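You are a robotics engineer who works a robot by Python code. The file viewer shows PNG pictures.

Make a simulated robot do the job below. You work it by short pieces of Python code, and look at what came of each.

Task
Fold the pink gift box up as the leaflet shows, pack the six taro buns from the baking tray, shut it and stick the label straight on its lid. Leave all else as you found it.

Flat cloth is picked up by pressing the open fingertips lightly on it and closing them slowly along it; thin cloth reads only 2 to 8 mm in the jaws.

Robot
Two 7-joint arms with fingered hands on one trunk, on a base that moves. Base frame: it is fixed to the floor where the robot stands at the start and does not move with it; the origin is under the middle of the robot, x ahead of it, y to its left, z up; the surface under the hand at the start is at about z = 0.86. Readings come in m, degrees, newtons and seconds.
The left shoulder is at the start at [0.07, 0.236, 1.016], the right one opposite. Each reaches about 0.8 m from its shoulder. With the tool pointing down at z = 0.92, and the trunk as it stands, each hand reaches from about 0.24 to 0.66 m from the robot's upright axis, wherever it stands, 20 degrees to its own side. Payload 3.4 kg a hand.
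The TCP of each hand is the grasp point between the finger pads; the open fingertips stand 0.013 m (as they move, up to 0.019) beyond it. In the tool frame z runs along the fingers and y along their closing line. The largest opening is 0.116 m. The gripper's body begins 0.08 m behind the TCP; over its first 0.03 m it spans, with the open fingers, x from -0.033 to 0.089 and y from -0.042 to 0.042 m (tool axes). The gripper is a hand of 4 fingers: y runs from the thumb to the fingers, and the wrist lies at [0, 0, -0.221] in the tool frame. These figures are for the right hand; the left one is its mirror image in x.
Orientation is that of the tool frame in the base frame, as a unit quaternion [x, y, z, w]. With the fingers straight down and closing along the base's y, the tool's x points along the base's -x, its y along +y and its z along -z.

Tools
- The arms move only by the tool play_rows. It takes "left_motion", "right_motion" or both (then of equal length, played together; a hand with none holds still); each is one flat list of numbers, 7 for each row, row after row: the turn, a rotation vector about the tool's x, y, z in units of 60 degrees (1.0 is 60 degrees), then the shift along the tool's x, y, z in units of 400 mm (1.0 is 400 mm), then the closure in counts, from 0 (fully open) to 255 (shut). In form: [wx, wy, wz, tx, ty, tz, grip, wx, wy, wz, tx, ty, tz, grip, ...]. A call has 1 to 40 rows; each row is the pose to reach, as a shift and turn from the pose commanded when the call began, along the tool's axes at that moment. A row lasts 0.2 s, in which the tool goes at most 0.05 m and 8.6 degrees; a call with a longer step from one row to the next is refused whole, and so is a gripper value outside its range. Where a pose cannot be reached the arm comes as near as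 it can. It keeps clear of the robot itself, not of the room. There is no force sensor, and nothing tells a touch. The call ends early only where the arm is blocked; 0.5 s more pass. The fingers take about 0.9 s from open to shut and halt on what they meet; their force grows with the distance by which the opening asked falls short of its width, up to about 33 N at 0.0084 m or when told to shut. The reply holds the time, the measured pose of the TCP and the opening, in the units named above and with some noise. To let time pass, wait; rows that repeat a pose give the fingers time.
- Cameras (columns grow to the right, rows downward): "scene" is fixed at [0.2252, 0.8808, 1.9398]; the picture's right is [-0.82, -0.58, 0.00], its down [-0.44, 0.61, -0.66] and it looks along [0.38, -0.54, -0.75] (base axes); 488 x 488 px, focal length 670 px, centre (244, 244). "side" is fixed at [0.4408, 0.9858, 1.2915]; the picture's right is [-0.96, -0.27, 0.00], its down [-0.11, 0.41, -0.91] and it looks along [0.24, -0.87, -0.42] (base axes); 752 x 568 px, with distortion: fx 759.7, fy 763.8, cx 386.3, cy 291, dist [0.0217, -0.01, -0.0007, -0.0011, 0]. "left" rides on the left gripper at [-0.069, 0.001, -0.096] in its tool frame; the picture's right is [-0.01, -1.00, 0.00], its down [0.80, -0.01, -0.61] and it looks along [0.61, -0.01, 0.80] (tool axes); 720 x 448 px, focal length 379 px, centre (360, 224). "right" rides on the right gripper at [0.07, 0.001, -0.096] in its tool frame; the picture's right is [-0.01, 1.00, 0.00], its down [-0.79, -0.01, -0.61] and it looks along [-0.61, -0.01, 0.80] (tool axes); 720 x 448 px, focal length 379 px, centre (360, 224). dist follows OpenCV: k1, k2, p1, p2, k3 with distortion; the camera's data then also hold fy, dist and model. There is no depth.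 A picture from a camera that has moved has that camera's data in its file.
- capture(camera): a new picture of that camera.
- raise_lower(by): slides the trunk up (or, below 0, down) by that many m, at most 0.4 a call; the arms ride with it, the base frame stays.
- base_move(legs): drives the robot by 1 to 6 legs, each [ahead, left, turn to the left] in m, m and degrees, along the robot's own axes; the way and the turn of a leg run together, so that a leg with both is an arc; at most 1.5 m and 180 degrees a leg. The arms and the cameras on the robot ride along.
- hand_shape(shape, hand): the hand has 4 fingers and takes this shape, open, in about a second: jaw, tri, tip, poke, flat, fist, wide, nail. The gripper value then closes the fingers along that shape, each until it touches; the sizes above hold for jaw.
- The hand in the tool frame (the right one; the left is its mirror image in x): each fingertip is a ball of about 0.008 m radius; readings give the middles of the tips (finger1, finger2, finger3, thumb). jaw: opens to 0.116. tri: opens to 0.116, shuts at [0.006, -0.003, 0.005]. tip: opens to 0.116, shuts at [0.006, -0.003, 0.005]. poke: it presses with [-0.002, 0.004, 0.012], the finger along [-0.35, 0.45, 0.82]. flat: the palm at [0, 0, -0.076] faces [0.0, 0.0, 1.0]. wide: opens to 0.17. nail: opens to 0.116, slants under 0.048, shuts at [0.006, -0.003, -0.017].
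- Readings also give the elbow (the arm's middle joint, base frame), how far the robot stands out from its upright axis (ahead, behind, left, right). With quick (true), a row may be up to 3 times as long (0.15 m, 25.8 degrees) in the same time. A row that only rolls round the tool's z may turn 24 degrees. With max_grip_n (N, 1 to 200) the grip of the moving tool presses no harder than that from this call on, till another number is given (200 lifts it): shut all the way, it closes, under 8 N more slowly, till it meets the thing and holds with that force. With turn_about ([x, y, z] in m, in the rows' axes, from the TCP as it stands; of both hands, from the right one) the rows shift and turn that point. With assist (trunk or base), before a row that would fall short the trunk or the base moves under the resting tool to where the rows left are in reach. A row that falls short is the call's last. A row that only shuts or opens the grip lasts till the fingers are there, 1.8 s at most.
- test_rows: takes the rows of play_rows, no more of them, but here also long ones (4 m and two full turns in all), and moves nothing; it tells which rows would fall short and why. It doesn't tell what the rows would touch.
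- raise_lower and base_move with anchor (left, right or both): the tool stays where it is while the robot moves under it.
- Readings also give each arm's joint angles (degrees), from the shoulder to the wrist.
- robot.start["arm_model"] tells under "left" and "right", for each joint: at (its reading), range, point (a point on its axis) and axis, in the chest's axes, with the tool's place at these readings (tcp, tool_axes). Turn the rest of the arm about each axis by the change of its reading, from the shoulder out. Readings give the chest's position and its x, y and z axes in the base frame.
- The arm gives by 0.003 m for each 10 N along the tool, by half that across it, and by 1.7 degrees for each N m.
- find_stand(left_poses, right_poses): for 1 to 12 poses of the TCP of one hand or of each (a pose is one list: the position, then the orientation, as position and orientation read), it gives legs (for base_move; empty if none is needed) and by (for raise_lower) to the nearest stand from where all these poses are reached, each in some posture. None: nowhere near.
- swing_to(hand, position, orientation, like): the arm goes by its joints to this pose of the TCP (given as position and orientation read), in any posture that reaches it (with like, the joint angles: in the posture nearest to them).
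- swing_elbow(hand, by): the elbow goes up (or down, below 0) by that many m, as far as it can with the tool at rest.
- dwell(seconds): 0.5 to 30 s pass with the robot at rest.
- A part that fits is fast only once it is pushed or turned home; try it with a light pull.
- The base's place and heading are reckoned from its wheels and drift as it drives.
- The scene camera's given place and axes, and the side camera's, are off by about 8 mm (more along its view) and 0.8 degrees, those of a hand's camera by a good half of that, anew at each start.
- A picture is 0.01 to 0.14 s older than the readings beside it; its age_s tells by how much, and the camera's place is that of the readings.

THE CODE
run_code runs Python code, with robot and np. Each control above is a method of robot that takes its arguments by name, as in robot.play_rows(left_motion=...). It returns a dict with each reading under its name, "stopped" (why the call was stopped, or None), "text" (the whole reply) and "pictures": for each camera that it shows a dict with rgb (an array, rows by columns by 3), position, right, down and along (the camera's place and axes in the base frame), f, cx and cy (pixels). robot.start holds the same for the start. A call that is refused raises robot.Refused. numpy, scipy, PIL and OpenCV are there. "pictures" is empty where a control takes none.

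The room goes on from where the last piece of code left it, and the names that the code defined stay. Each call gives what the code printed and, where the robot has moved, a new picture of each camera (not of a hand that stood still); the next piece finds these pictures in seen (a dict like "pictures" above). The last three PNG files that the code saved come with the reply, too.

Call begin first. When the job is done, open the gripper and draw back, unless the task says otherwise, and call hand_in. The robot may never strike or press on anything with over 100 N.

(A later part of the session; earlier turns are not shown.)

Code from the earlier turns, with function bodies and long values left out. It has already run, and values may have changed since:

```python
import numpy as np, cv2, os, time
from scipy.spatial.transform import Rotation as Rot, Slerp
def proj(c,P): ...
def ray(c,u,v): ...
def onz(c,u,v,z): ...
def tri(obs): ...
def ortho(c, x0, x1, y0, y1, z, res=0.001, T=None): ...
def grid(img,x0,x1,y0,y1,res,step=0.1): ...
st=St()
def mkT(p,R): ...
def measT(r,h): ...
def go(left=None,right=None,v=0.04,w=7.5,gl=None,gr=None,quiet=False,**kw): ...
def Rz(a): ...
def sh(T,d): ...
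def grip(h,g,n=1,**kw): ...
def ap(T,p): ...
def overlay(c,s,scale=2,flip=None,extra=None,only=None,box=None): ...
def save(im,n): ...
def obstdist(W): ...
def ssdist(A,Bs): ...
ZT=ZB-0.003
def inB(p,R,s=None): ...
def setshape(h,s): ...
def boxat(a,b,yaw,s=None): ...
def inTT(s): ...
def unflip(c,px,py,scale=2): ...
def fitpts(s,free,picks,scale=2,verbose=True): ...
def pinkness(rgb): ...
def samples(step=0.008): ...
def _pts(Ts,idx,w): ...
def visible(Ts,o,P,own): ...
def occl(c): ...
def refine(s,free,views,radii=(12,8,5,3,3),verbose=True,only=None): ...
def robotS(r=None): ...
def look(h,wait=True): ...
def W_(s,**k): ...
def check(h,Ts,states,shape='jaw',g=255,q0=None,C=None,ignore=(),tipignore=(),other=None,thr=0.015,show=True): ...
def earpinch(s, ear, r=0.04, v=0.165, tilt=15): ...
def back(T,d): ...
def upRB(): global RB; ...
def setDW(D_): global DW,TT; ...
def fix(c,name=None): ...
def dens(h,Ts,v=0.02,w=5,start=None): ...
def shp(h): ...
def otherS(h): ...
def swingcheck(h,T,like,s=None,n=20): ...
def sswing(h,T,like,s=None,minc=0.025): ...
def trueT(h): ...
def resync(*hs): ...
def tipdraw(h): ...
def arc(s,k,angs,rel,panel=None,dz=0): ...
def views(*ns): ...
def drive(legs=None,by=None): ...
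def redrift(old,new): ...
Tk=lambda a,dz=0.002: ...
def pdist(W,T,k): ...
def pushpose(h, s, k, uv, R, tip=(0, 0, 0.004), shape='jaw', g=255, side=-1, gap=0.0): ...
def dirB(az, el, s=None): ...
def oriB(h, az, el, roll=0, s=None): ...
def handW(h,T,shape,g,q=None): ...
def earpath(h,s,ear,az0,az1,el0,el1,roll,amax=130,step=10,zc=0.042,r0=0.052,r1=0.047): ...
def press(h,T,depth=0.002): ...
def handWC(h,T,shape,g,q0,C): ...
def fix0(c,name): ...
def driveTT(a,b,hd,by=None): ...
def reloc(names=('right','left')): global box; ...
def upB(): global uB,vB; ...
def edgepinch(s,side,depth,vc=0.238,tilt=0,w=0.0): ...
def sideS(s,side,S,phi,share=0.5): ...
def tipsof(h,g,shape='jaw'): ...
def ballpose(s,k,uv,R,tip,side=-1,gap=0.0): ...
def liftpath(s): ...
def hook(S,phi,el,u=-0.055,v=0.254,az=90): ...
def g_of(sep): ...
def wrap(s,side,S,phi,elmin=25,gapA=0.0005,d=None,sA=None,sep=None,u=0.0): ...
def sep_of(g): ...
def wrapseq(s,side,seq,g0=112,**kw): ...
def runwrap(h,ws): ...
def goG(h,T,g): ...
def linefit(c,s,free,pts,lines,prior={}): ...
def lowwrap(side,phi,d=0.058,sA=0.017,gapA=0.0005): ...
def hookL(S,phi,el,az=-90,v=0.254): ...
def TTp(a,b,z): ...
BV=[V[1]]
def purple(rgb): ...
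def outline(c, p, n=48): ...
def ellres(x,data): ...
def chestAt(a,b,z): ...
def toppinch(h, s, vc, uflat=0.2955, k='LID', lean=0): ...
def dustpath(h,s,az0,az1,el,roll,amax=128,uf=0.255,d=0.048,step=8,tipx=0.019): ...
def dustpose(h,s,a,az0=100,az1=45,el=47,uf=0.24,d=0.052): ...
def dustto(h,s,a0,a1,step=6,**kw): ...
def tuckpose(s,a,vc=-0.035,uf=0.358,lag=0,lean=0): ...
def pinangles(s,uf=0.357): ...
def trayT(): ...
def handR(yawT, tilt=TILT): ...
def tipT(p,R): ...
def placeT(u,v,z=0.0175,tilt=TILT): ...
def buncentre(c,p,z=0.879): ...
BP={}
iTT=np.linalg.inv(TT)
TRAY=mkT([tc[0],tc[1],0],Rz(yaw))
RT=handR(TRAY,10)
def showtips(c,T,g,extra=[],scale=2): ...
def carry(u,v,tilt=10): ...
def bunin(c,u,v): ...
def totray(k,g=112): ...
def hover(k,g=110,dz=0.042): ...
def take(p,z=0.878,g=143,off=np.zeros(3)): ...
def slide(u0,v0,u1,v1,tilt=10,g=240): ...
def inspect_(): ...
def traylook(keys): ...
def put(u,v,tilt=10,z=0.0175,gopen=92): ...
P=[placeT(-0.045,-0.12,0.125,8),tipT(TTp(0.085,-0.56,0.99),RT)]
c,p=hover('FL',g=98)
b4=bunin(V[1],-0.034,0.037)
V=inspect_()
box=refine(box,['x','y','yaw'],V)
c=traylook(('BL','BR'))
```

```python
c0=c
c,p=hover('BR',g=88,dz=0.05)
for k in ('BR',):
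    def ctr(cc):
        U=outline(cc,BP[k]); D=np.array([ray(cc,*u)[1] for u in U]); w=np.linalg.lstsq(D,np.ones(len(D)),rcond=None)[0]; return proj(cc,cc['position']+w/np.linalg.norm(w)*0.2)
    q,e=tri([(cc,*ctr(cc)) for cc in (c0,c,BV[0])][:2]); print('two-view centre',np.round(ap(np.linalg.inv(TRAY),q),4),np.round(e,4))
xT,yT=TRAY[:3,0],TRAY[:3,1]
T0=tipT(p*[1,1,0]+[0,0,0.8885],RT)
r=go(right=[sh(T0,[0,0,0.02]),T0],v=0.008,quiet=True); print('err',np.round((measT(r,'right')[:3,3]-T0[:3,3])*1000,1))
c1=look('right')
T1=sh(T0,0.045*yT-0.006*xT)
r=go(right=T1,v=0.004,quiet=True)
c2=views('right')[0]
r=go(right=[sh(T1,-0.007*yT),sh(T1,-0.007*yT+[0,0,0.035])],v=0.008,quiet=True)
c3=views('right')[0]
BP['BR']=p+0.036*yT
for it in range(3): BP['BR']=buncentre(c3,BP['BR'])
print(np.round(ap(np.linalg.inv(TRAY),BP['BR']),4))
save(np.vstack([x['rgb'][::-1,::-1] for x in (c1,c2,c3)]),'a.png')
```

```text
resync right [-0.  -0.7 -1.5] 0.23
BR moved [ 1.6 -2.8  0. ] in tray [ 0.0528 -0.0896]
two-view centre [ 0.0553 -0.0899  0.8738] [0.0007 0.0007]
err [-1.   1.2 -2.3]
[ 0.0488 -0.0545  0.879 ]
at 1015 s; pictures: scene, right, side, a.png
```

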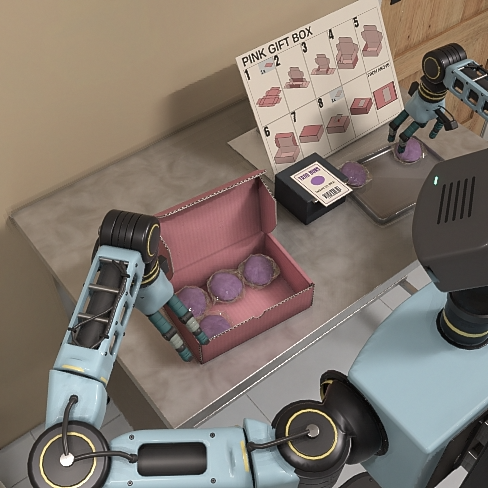

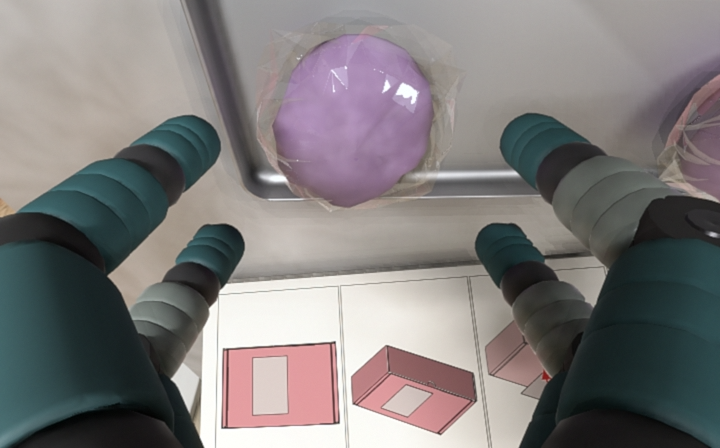

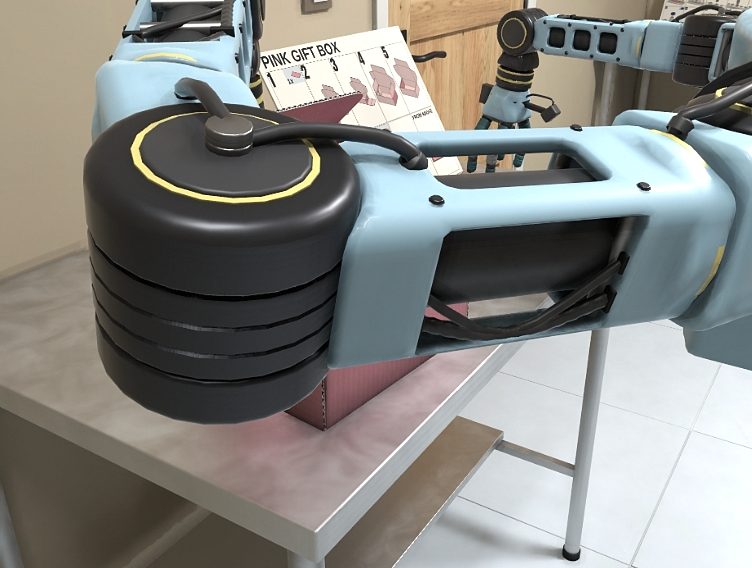

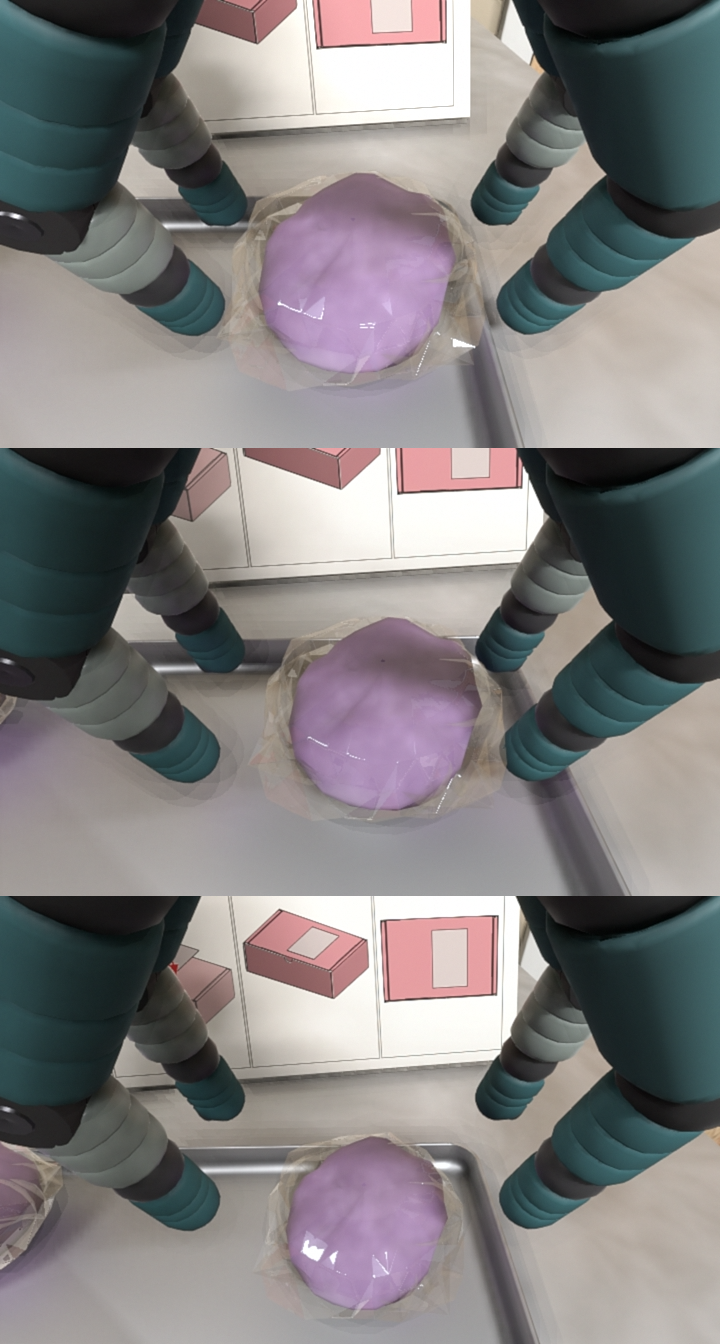

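```python
TRAY0=TRAY.copy()
r=go(right=[sh(st.cmd['right'],[0,0,0.05]),tipT(ap(TRAY0,[-0.085,0.0,1.02]),RT)],v=0.03,quiet=True)
setshape('right','wide'); c=views('right')[0]
im=cv2.resize(c['rgb'],None,fx=2,fy=2,interpolation=cv2.INTER_CUBIC).copy()
uv=proj(c,ap(TRAY0,[[a*0.09,b*0.1225,0.874] for a,b in ((1,1),(1,-1),(-1,-1),(-1,1))]))*2; cv2.polylines(im,[uv.astype(np.int32)],True,(0,255,0),1)
save(im[::-1,::-1],'b.png')
grid(ortho(c,-0.13,0.14,-0.16,0.22,0.874,0.0004,TRAY0),-0.13,0.14,-0.16,0.22,0.0004,0.05).save('a.png')
```

```text
at 1019 s; pictures: scene, right, side, b.png, a.png
```

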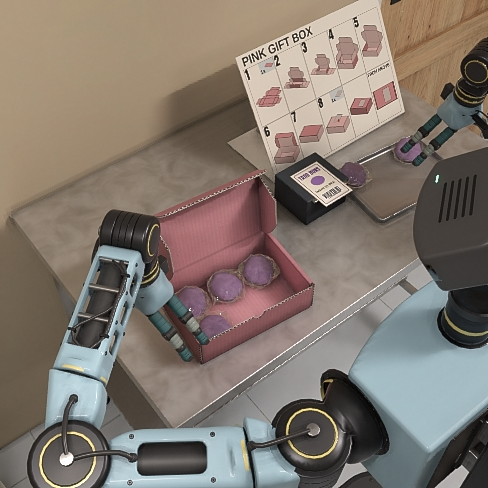

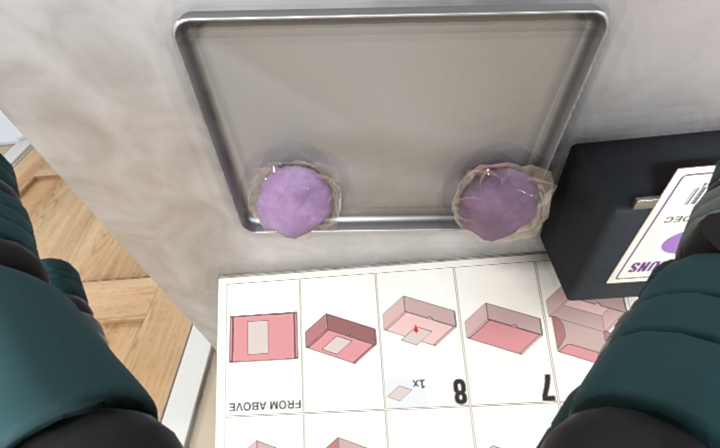

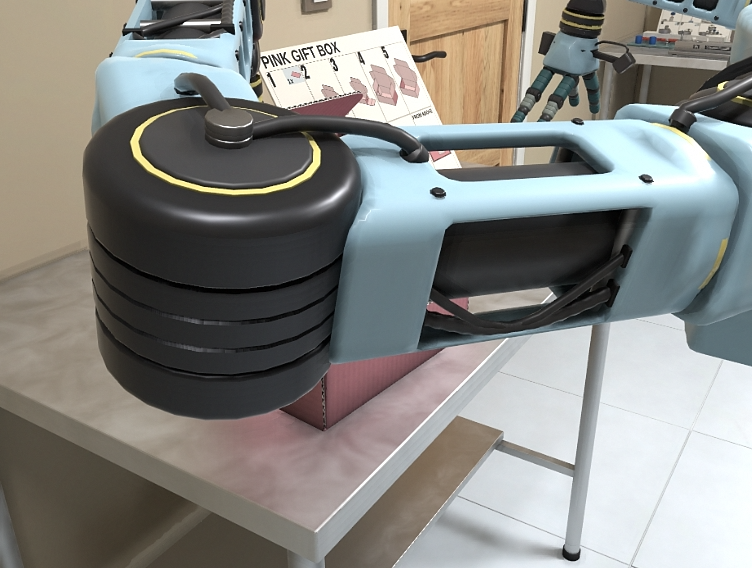

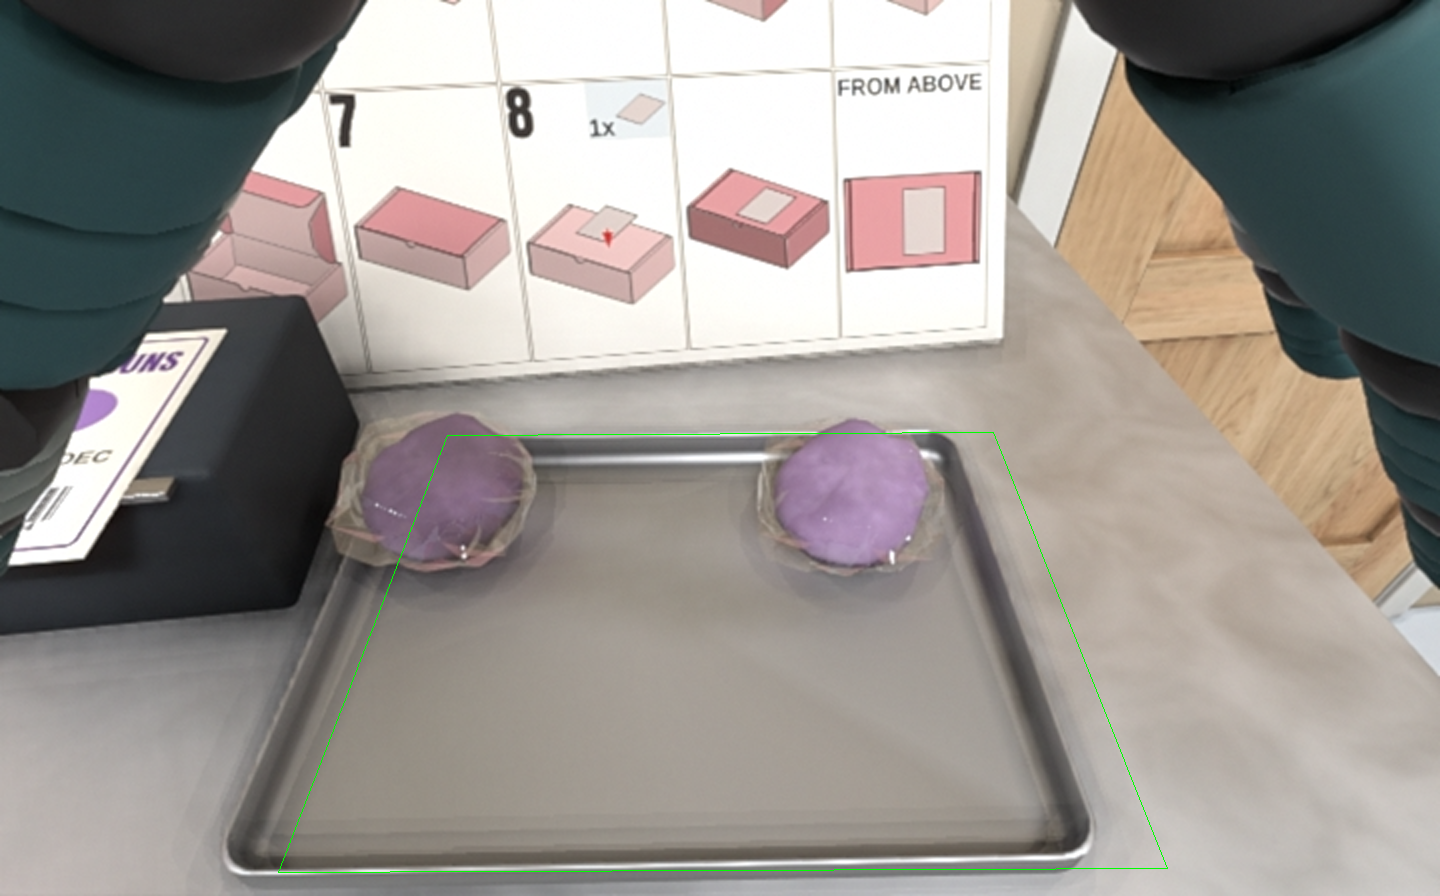

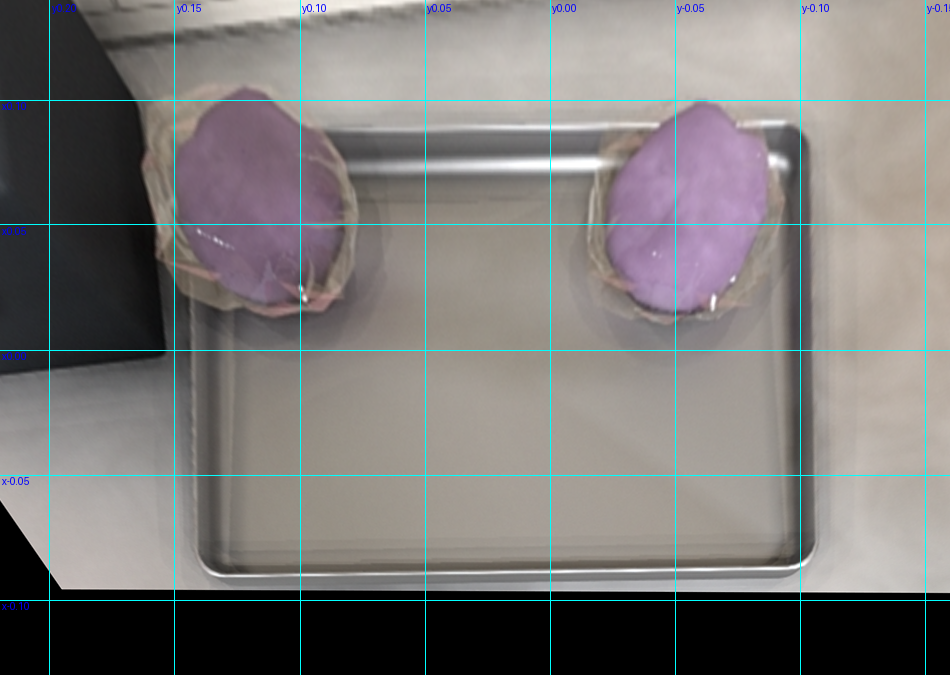

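```python
TRAY=TRAY0@mkT([0.001,0.019,0],Rz(0.6)); xT,yT=TRAY[:3,0],TRAY[:3,1]
for k,g0 in (('BR',BP['BR']),('BL',BP['BL']+0.019*yT)):
    p=g0
    for it in range(4): p=buncentre(c,p)
    BP[k]=p; print(k,np.round(ap(np.linalg.inv(TRAY),p),4))
setshape('right','jaw')
c,p=hover('BR',g=108)
save(showtips(c,tipT(p*[1,1,0]+[0,0,0.8795]+0.003*yT,RT),108,[p]),'b.png')
assert ap(np.linalg.inv(TRAY),p)[1]>-0.076
take(p,z=0.8795,off=0.003*yT)
```

```text
BR [ 0.046  -0.0722  0.879 ]
BL [0.049  0.0959 0.879 ]
resync right [-1.3  0.7 -2.9] 0.25
BR moved [-2.9  1.2  0. ] in tray [ 0.0429 -0.0722]
down err [0.3 1.  2.5]
gap 0.0485 [[0.0187, 0.0331, 0.0056], [-0.0187, 0.0324, 0.0045], [-0.0187, -0.0335, 0.0047], [0.0175, -0.031, 0.0051]]
at 1033 s; pictures: scene, right, side, b.png, a.png
```

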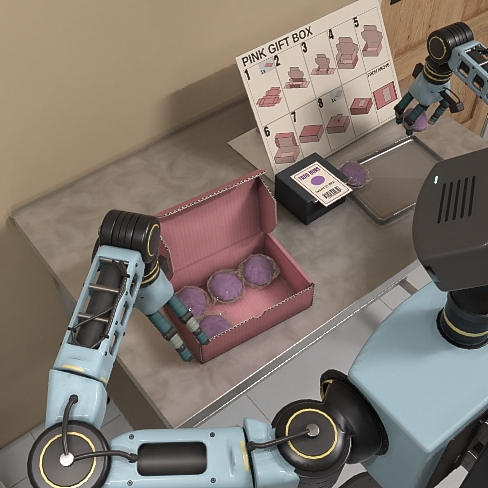

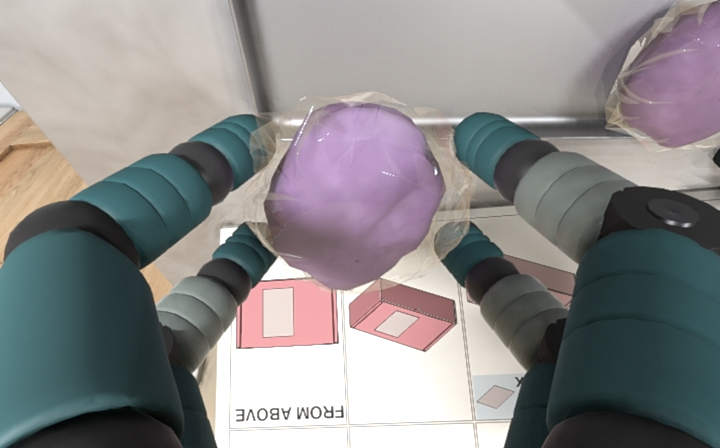

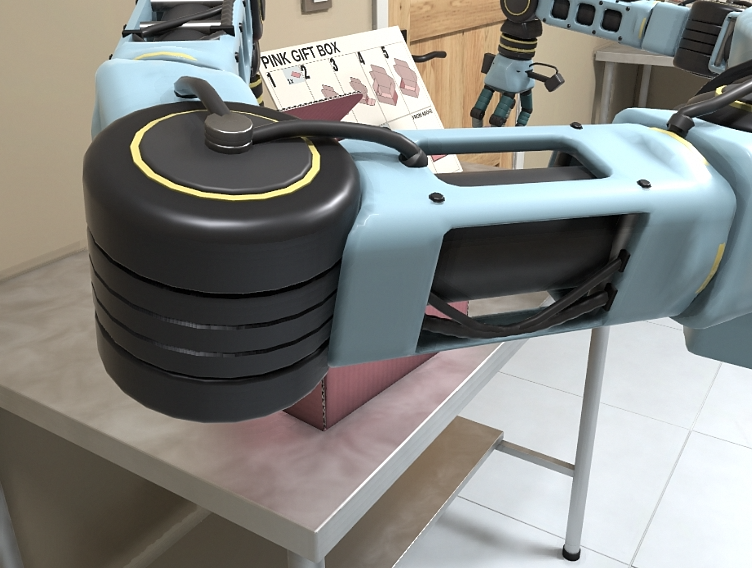

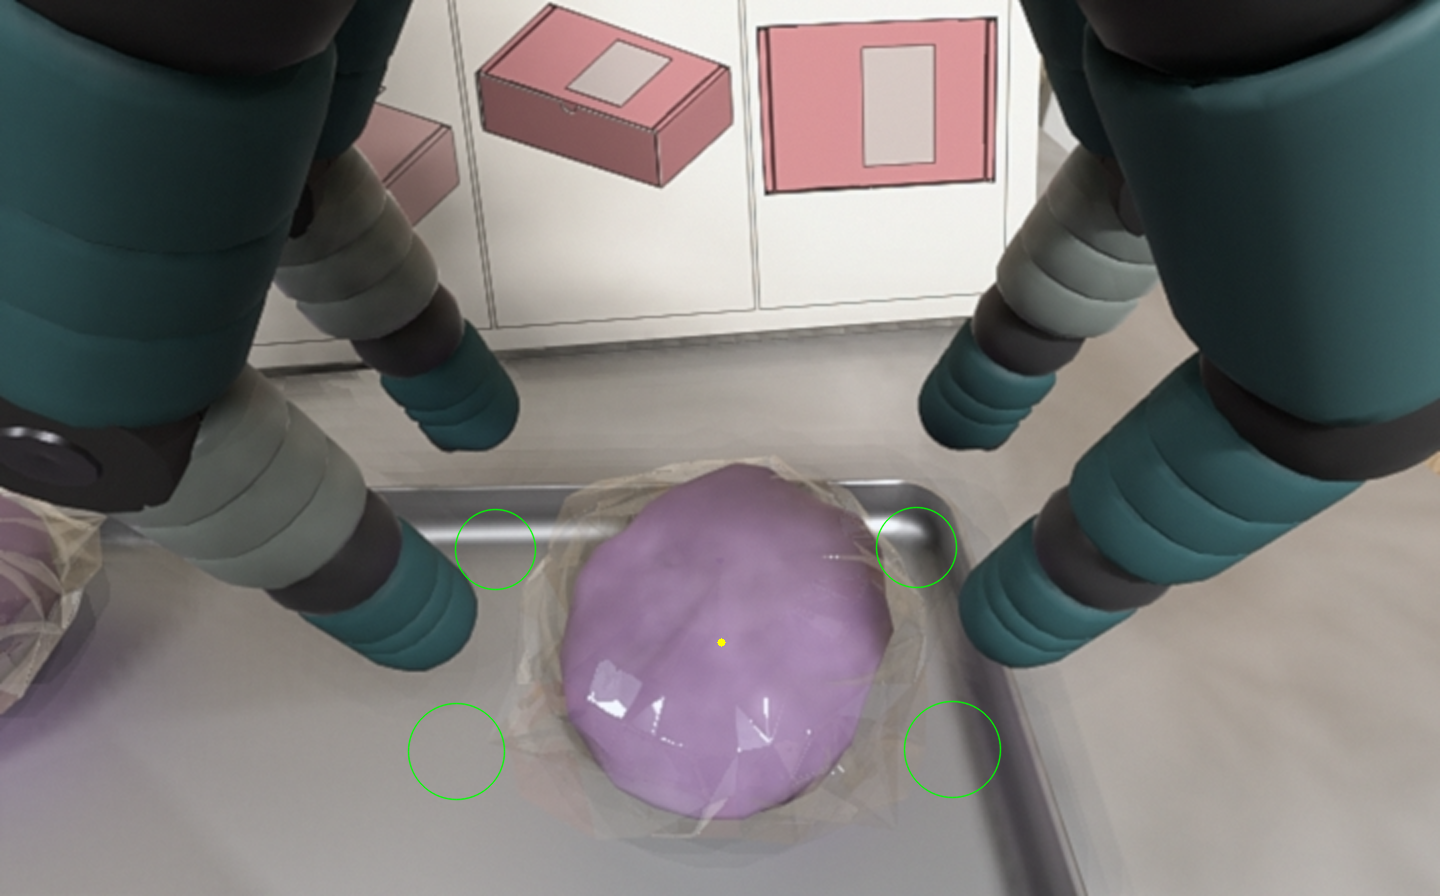

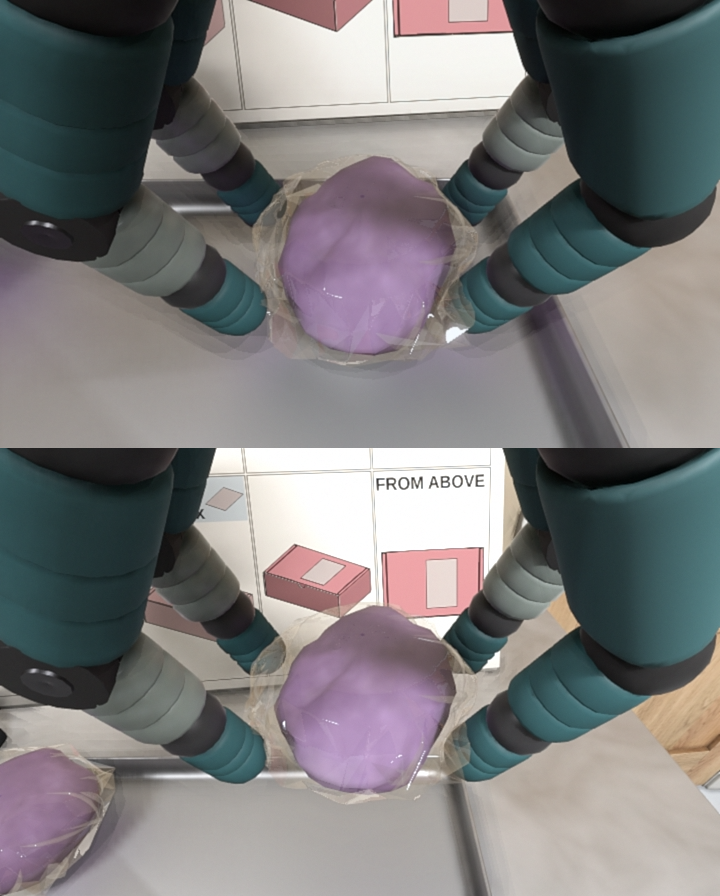

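```python
put(-0.034,-0.038,tilt=5,gopen=94,z=0.020)
r=go(right=placeT(-0.036,-0.02,0.085,5),v=0.012,quiet=True)
V=views('left','right','scene')
t=refine(box,['x','y','yaw'],V)
b5=bunin(V[1],-0.034,-0.038); print(np.round(b5,4))
save(overlay(V[1],box,2),'a.png')
```

```text
resync right [-0.   0.2  1.6] 0.49
 IKerr 0.0000 margin 22 q0 [ 90.  14. -87.  96.  85. -93.  -3.] q1 [ 88.  13. -98.  95.  82. -81.  -2.] elbowmin 95
  near: 
err [-2.5 -1.9 -0.3] gap 0.0485
[[0.0189, 0.0451, 0.0048], [-0.0196, 0.0449, 0.0055], [-0.0192, -0.0451, 0.0049], [0.0179, -0.0444, 0.0044]]
refine x=0.6871(0.1) y=0.2832(0.2) yaw=-22.6(0.1) | n 377 med 1.08
[-0.0406 -0.0426]
at 1050 s; pictures: scene, right, side, b.png, a.png
```

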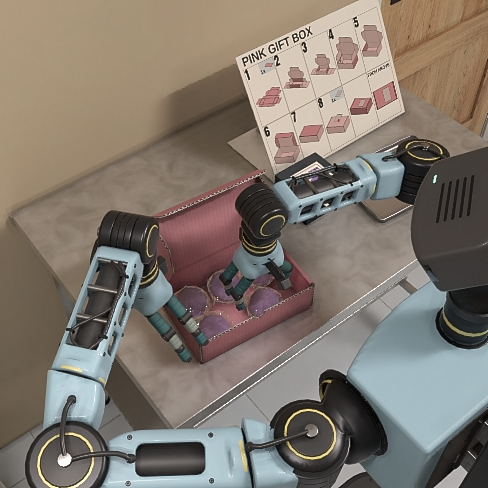

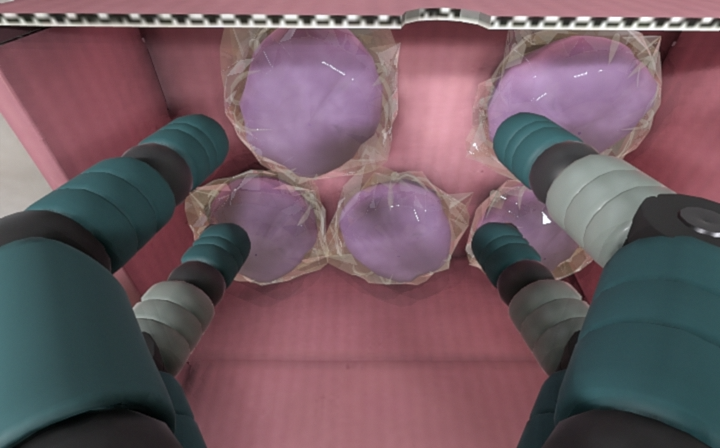

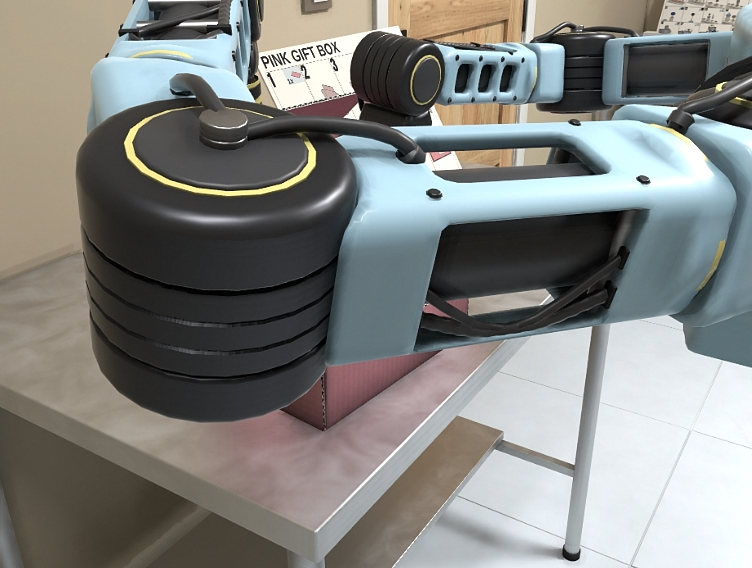

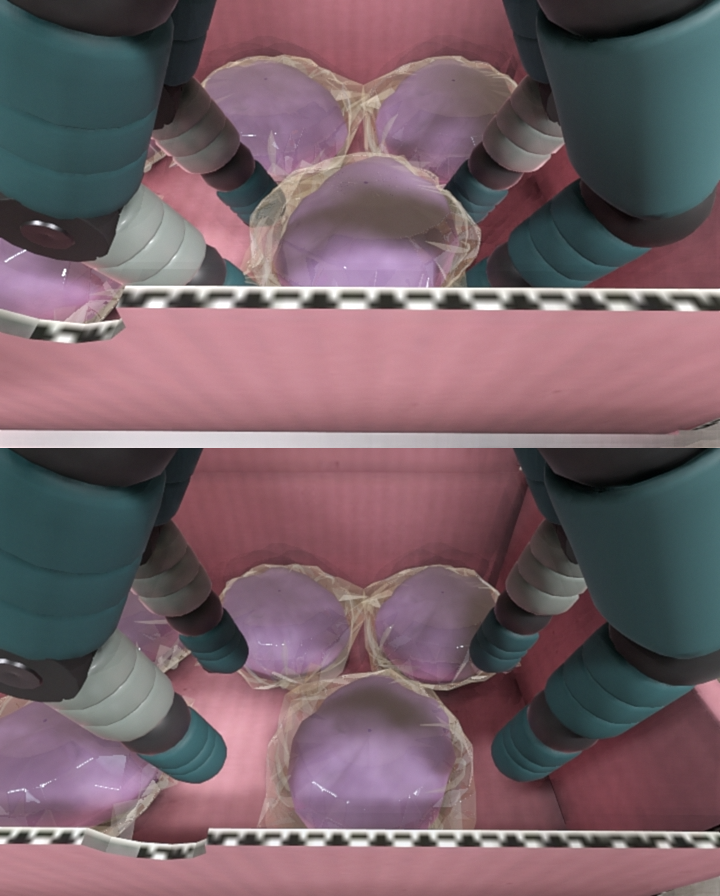

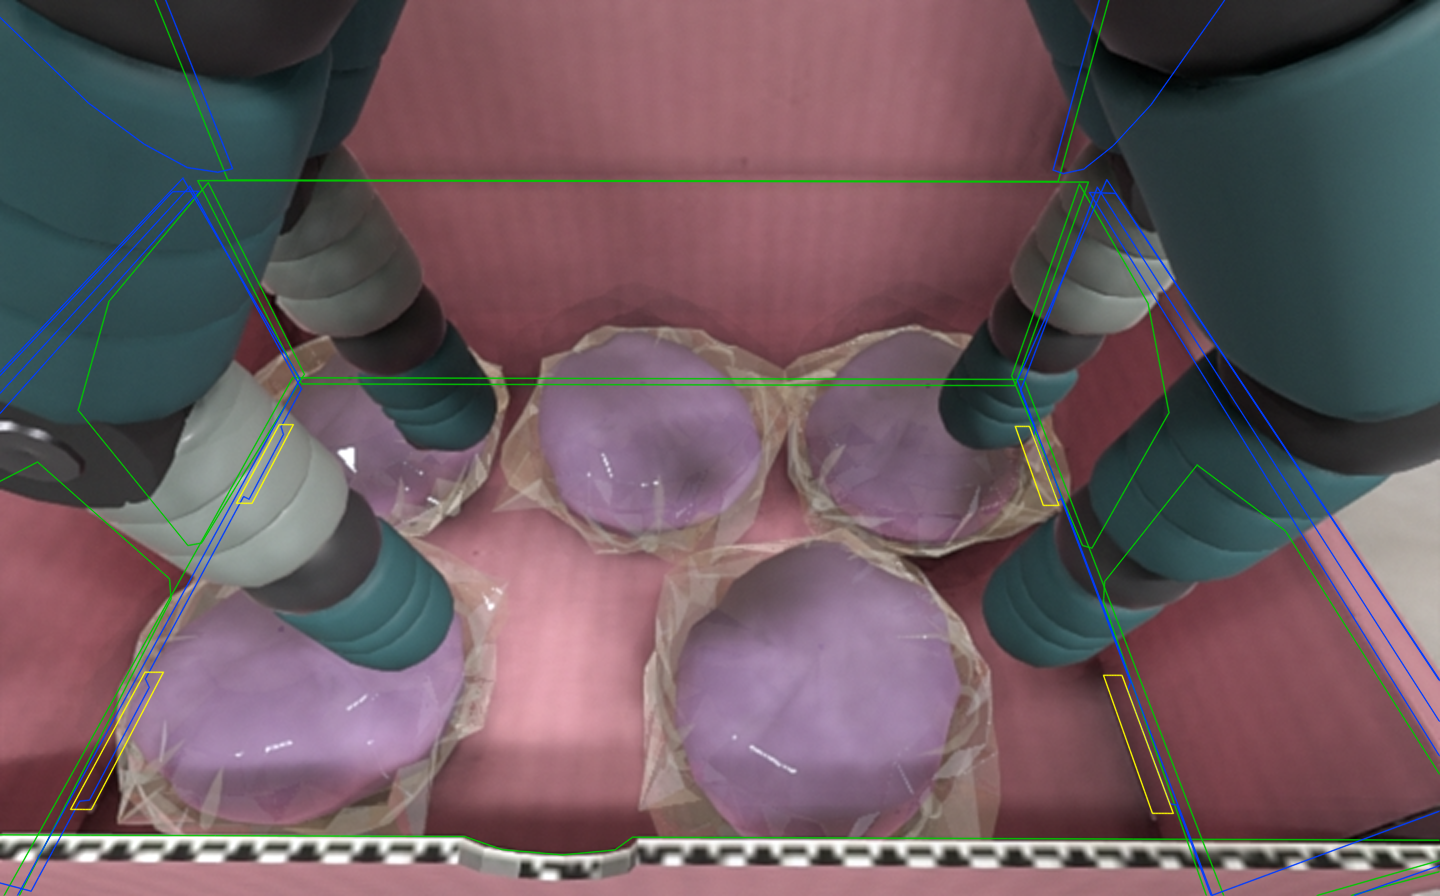

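```python
r=go(right=placeT(-0.037,0.012,0.08,4),v=0.02,quiet=True)
grip('right',245,max_grip_n=10)
r=go(right=placeT(-0.037,0.012,0.05,4),v=0.015,quiet=True); resync('right')
r=go(right=placeT(-0.037,0.012,0.0145,4),v=0.006,quiet=True)
r=go(right=placeT(-0.036,0.0,0.0145,4),v=0.003,quiet=True)
r=go(right=[st.cmd['right']]*8,gr=list(np.linspace(235,150,8)),quiet=True); print(st.last['right_fingertips'])
c1=views('right')[0]
grip('right',215,max_grip_n=10)
r=go(right=placeT(-0.036,0.0,0.085,4),v=0.012,quiet=True)
V=inspect_()
box=refine(box,['x','y','yaw'],V); upB()
print([np.round(bunin(V[1],u,v),4) for u,v in ((0.037,0.074),(0.037,0),(0.037,-0.074),(-0.035,0.074),(-0.037,-0.072))])
save(overlay(V[1],box,2),'a.png'); save(c1['rgb'][::-1,::-1],'b.png')
```

```text
resync right [-2.9 -1.3  0.6] 0.43
[[0.0193, 0.0322, 0.0033], [-0.0197, 0.0318, 0.0046], [-0.0194, -0.0314, 0.0046], [0.019, -0.0311, 0.0048]]
refine x=0.6875(0.1) y=0.2826(0.2) yaw=-22.7(0.1) | n 487 med 1.44
[array([0.0366, 0.0758]), array([0.0369, 0.0002]), array([ 0.0368, -0.0684]), array([-0.0351,  0.0766]), array([-0.0381, -0.069 ])]
at 1065 s; pictures: scene, right, side, a.png, b.png
```

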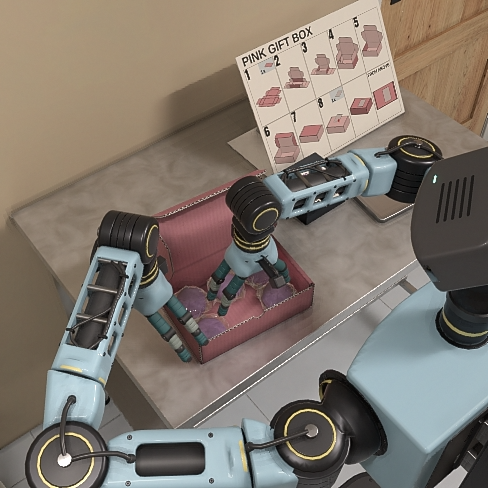

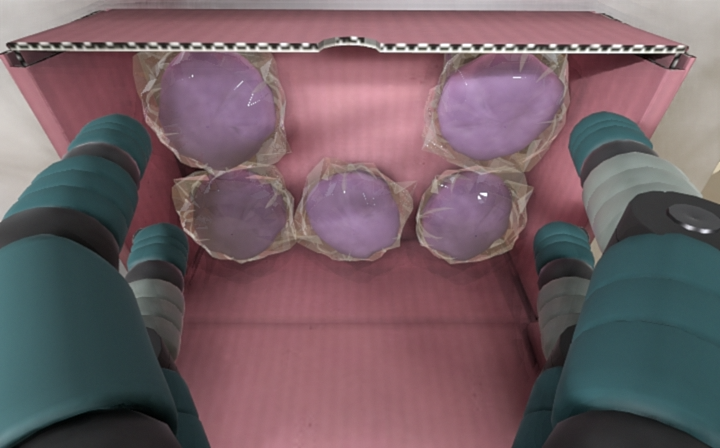

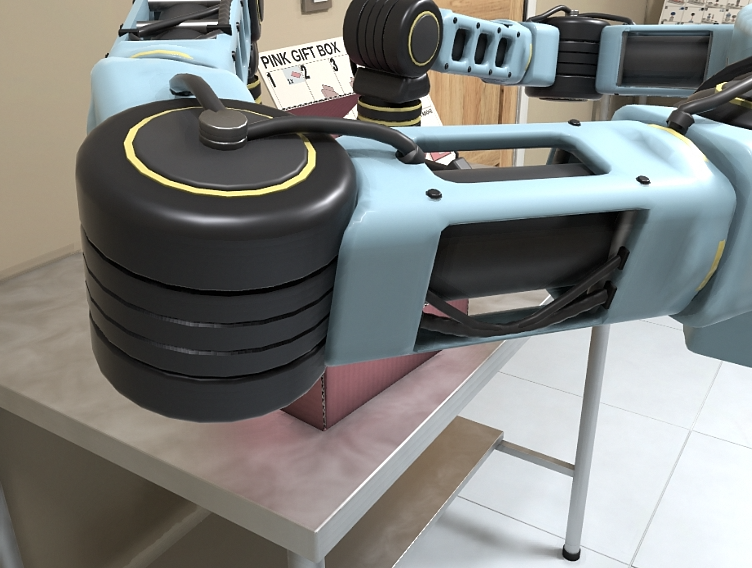

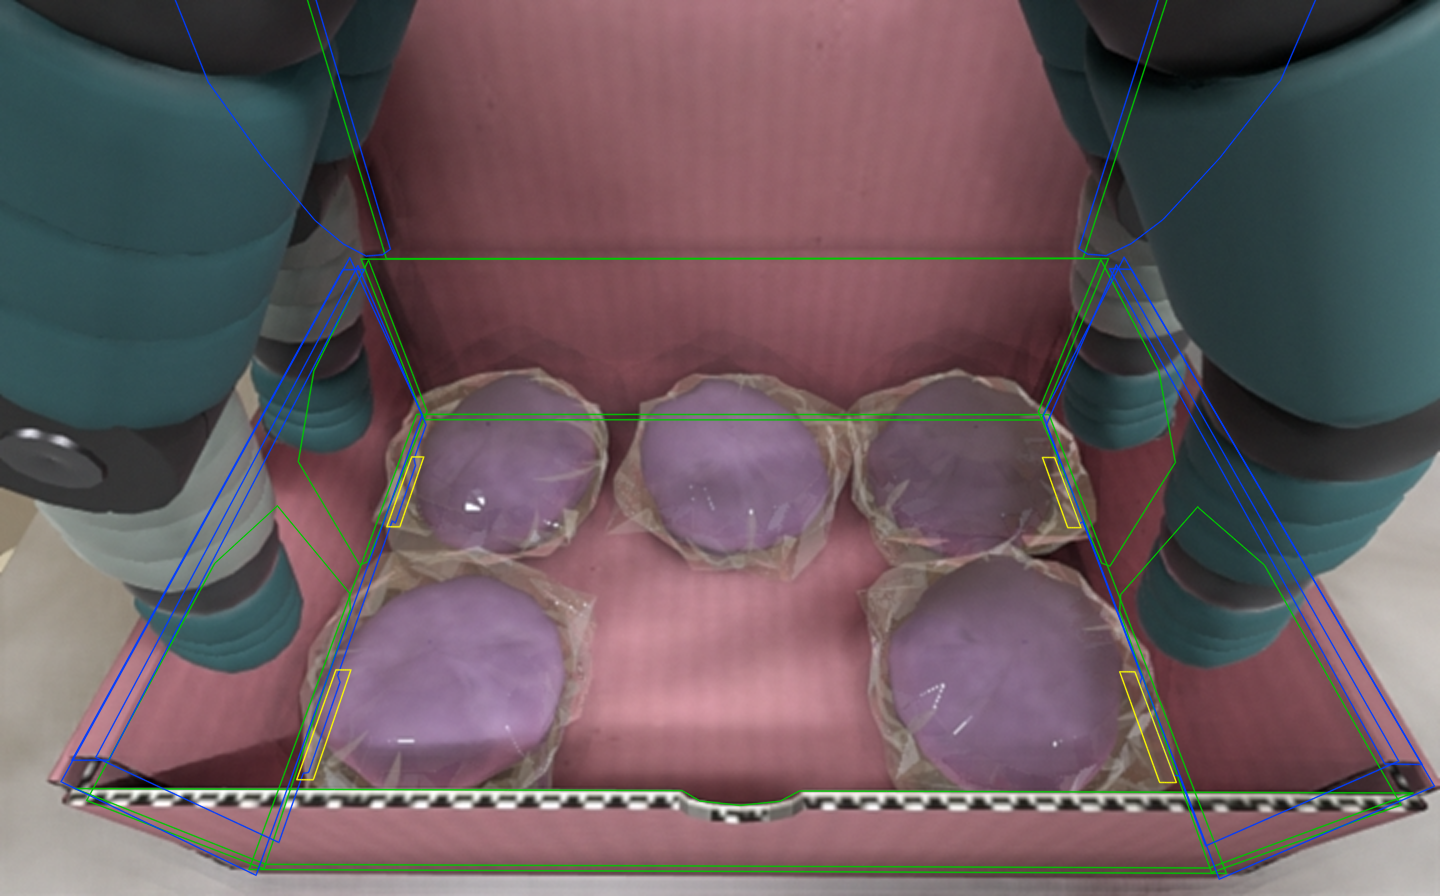

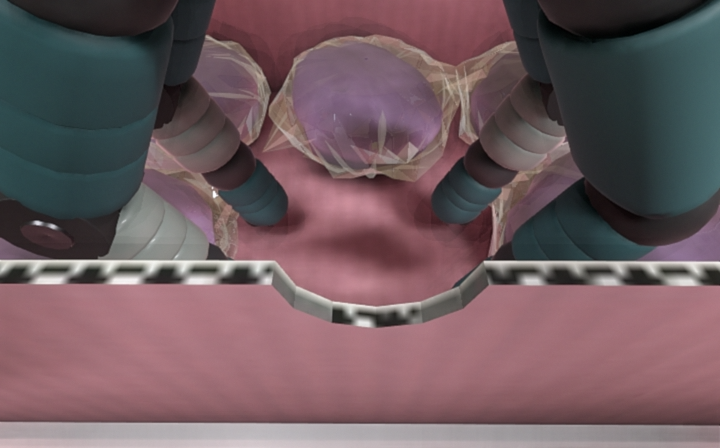

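```python
RV=handR(TRAY,0)
def trp(x,y,z,R=None): return tipT(ap(TRAY,[x,y,z]),RV if R is None else R)
P=[placeT(-0.045,-0.12,0.125,8),tipT(TTp(0.085,-0.56,0.99),RT),trp(-0.03,-0.03,0.98),trp(0.008,-0.034,0.93),trp(0.008,-0.034,0.895)]
check('right',dens('right',P),box,'jaw',0,thr=0.03,ignore=('tray','table'))
r=go(right=P[:3],v=0.04,quiet=True); r=go(right=P[3:],v=0.02,quiet=True); resync('right')
r=go(right=trp(0.008,-0.034,0.8715),v=0.006,quiet=True); print('err',np.round((measT(r,'right')[:3,3]-st.cmd['right'][:3,3])*1000,1))
c1=look('right')
r=go(right=trp(0.008,-0.073,0.8715),v=0.004,quiet=True)
c2=views('right')[0]
r=go(right=[trp(0.008,-0.063,0.873),trp(0.0,-0.06,0.93),tipT(ap(TRAY0,[-0.085,0.0,1.02]),RT)],v=0.02,quiet=True)
setshape('right','wide'); c=views('right')[0]
save(np.vstack([c1['rgb'][::-1,::-1],c2['rgb'][::-1,::-1]]),'b.png')
grid(ortho(c,-0.13,0.14,-0.16,0.22,0.874,0.0004,TRAY0),-0.13,0.14,-0.16,0.22,0.0004,0.05).save('a.png')
```

```text
IKerr 0.0000 margin 18 q0 [ 93.  11. -86.  95.  89. -94.   0.] q1 [ 80.  60. -84.  60.  87. -86. -85.] elbowmin 60
  near: 
resync right [-0.9 -0.7 -1.6] 0.31
err [0.5 1.4 0.8]
at 1081 s; pictures: scene, right, side, b.png, a.png
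```

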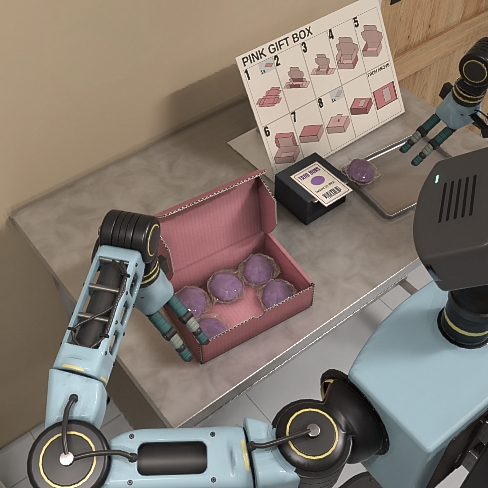

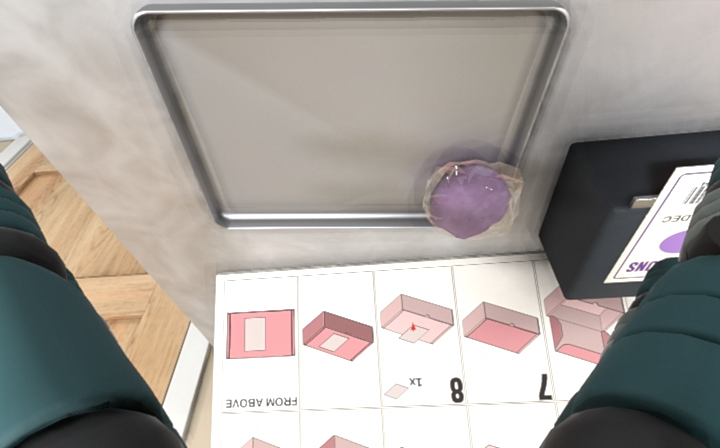

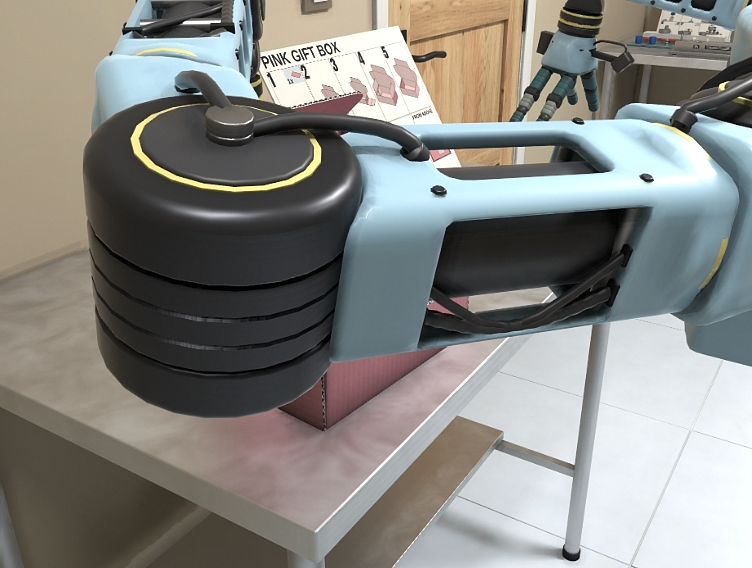

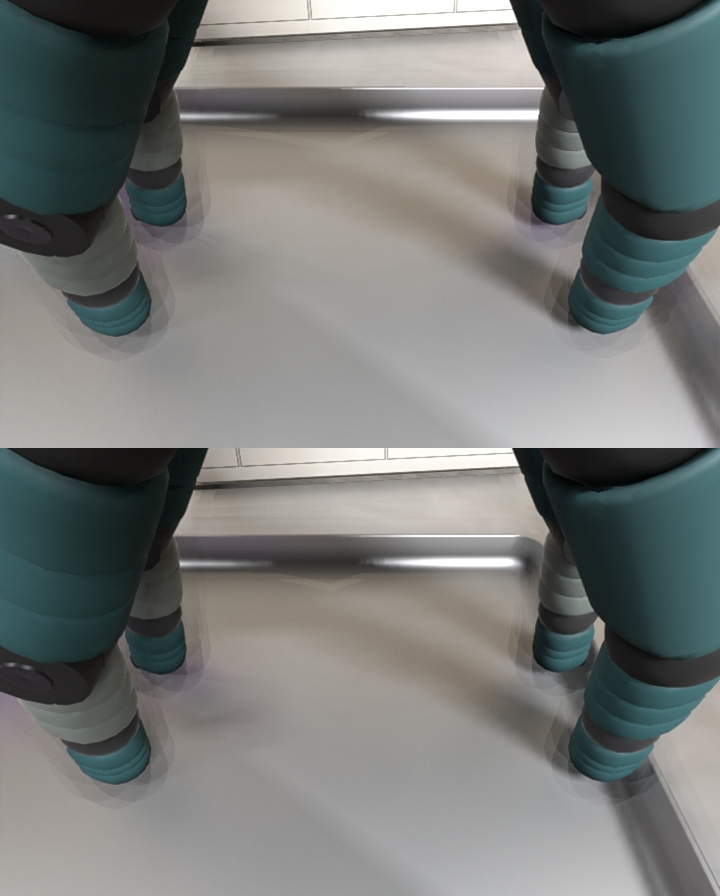

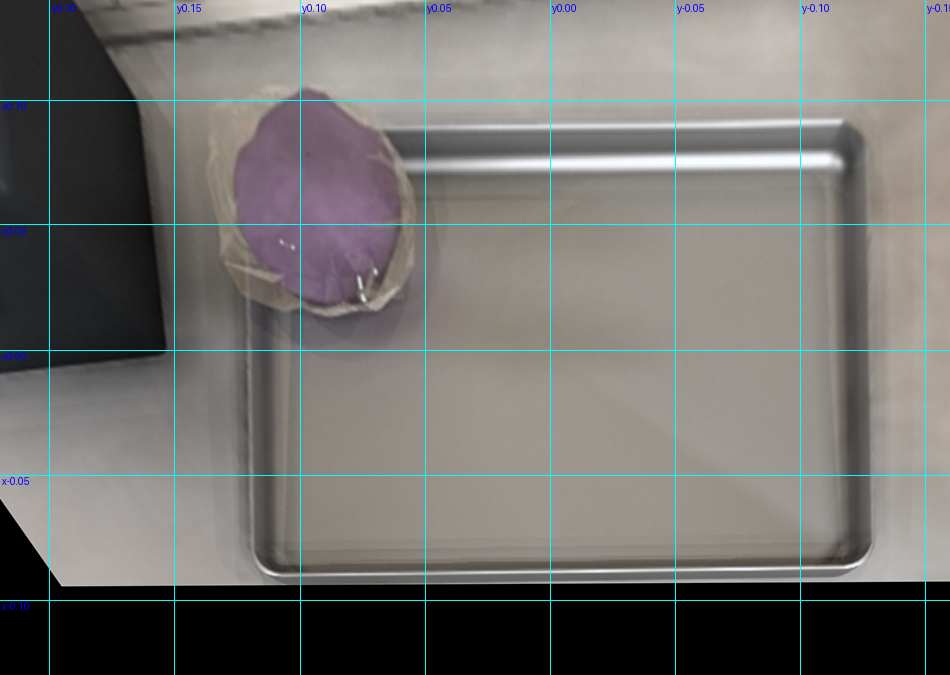

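```python
TRAY=TRAY0@mkT([0.001,-0.003,0],Rz(0.6)); xT,yT=TRAY[:3,0],TRAY[:3,1]
p=ap(TRAY,[0.049,0.094,0.882])
for it in range(4): p=buncentre(c,p,0.882)
cW=c; print(np.round(ap(np.linalg.inv(TRAY),p),4))
dp=[onz(c,*proj(c,ap(TRAY0,[x,y,0.874])),ZT) for x,y in ((-0.001,0.154),(0.098,0.165))]; print('dispenser foot',np.round([ap(np.linalg.inv(TRAY),q) for q in dp],4),np.round([ap(iTT,q) for q in dp],4))
RL=Rot.from_rotvec(xT*np.radians(10)).as_matrix()@handR(TRAY,5)
print('wrist lean y',(-RL[:,2])@yT)
Tp=tipT(p*[1,1,0]+[0,0,0.8845],RL)
setshape('right','jaw'); grip('right',98,max_grip_n=10)
P=[back(Tp,0.10),back(Tp,0.045),Tp]
check('right',dens('right',P),box,'jaw',98,thr=0.03,ignore=('tray','table'))
r=go(right=P[:2],v=0.025,quiet=True); resync('right')
c=views('right')[0]
def ctr(cc,p):
    U=outline(cc,p); D=np.array([ray(cc,*u)[1] for u in U]); w=np.linalg.lstsq(D,np.ones(len(D)),rcond=None)[0]; return proj(cc,cc['position']+w/np.linalg.norm(w)*0.2)
q,e=tri([(cc,*ctr(cc,p)) for cc in (cW,c)]); print('two-view centre',np.round(ap(np.linalg.inv(TRAY),q),4),np.round(e,4))
save(showtips(c,Tp,98,[p,q]),'a.png')
```

```text
[0.0466 0.0942 0.882 ]
dispenser foot [[0.0104 0.1671 0.8588]
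 [0.1161 0.1777 0.8588]] [[ 0.2161 -0.6059  0.8588]
 [ 0.3224 -0.6063  0.8588]]
wrist lean y -0.17298739392508947
 IKerr 0.0000 margin 21 q0 [ 79.  83. -66.  99.  88. -94. -70.] q1 [ 76.  52. -77.  61.  90. -80. -78.] elbowmin 61
  near: disp 12.2@13 f1.6
resync right [ 1.9  2.2 -0.9] 0.17
two-view centre [0.0454 0.0933 0.8829] [0.0007 0.0007]
at 1086 s; pictures: scene, right, side, a.png
```

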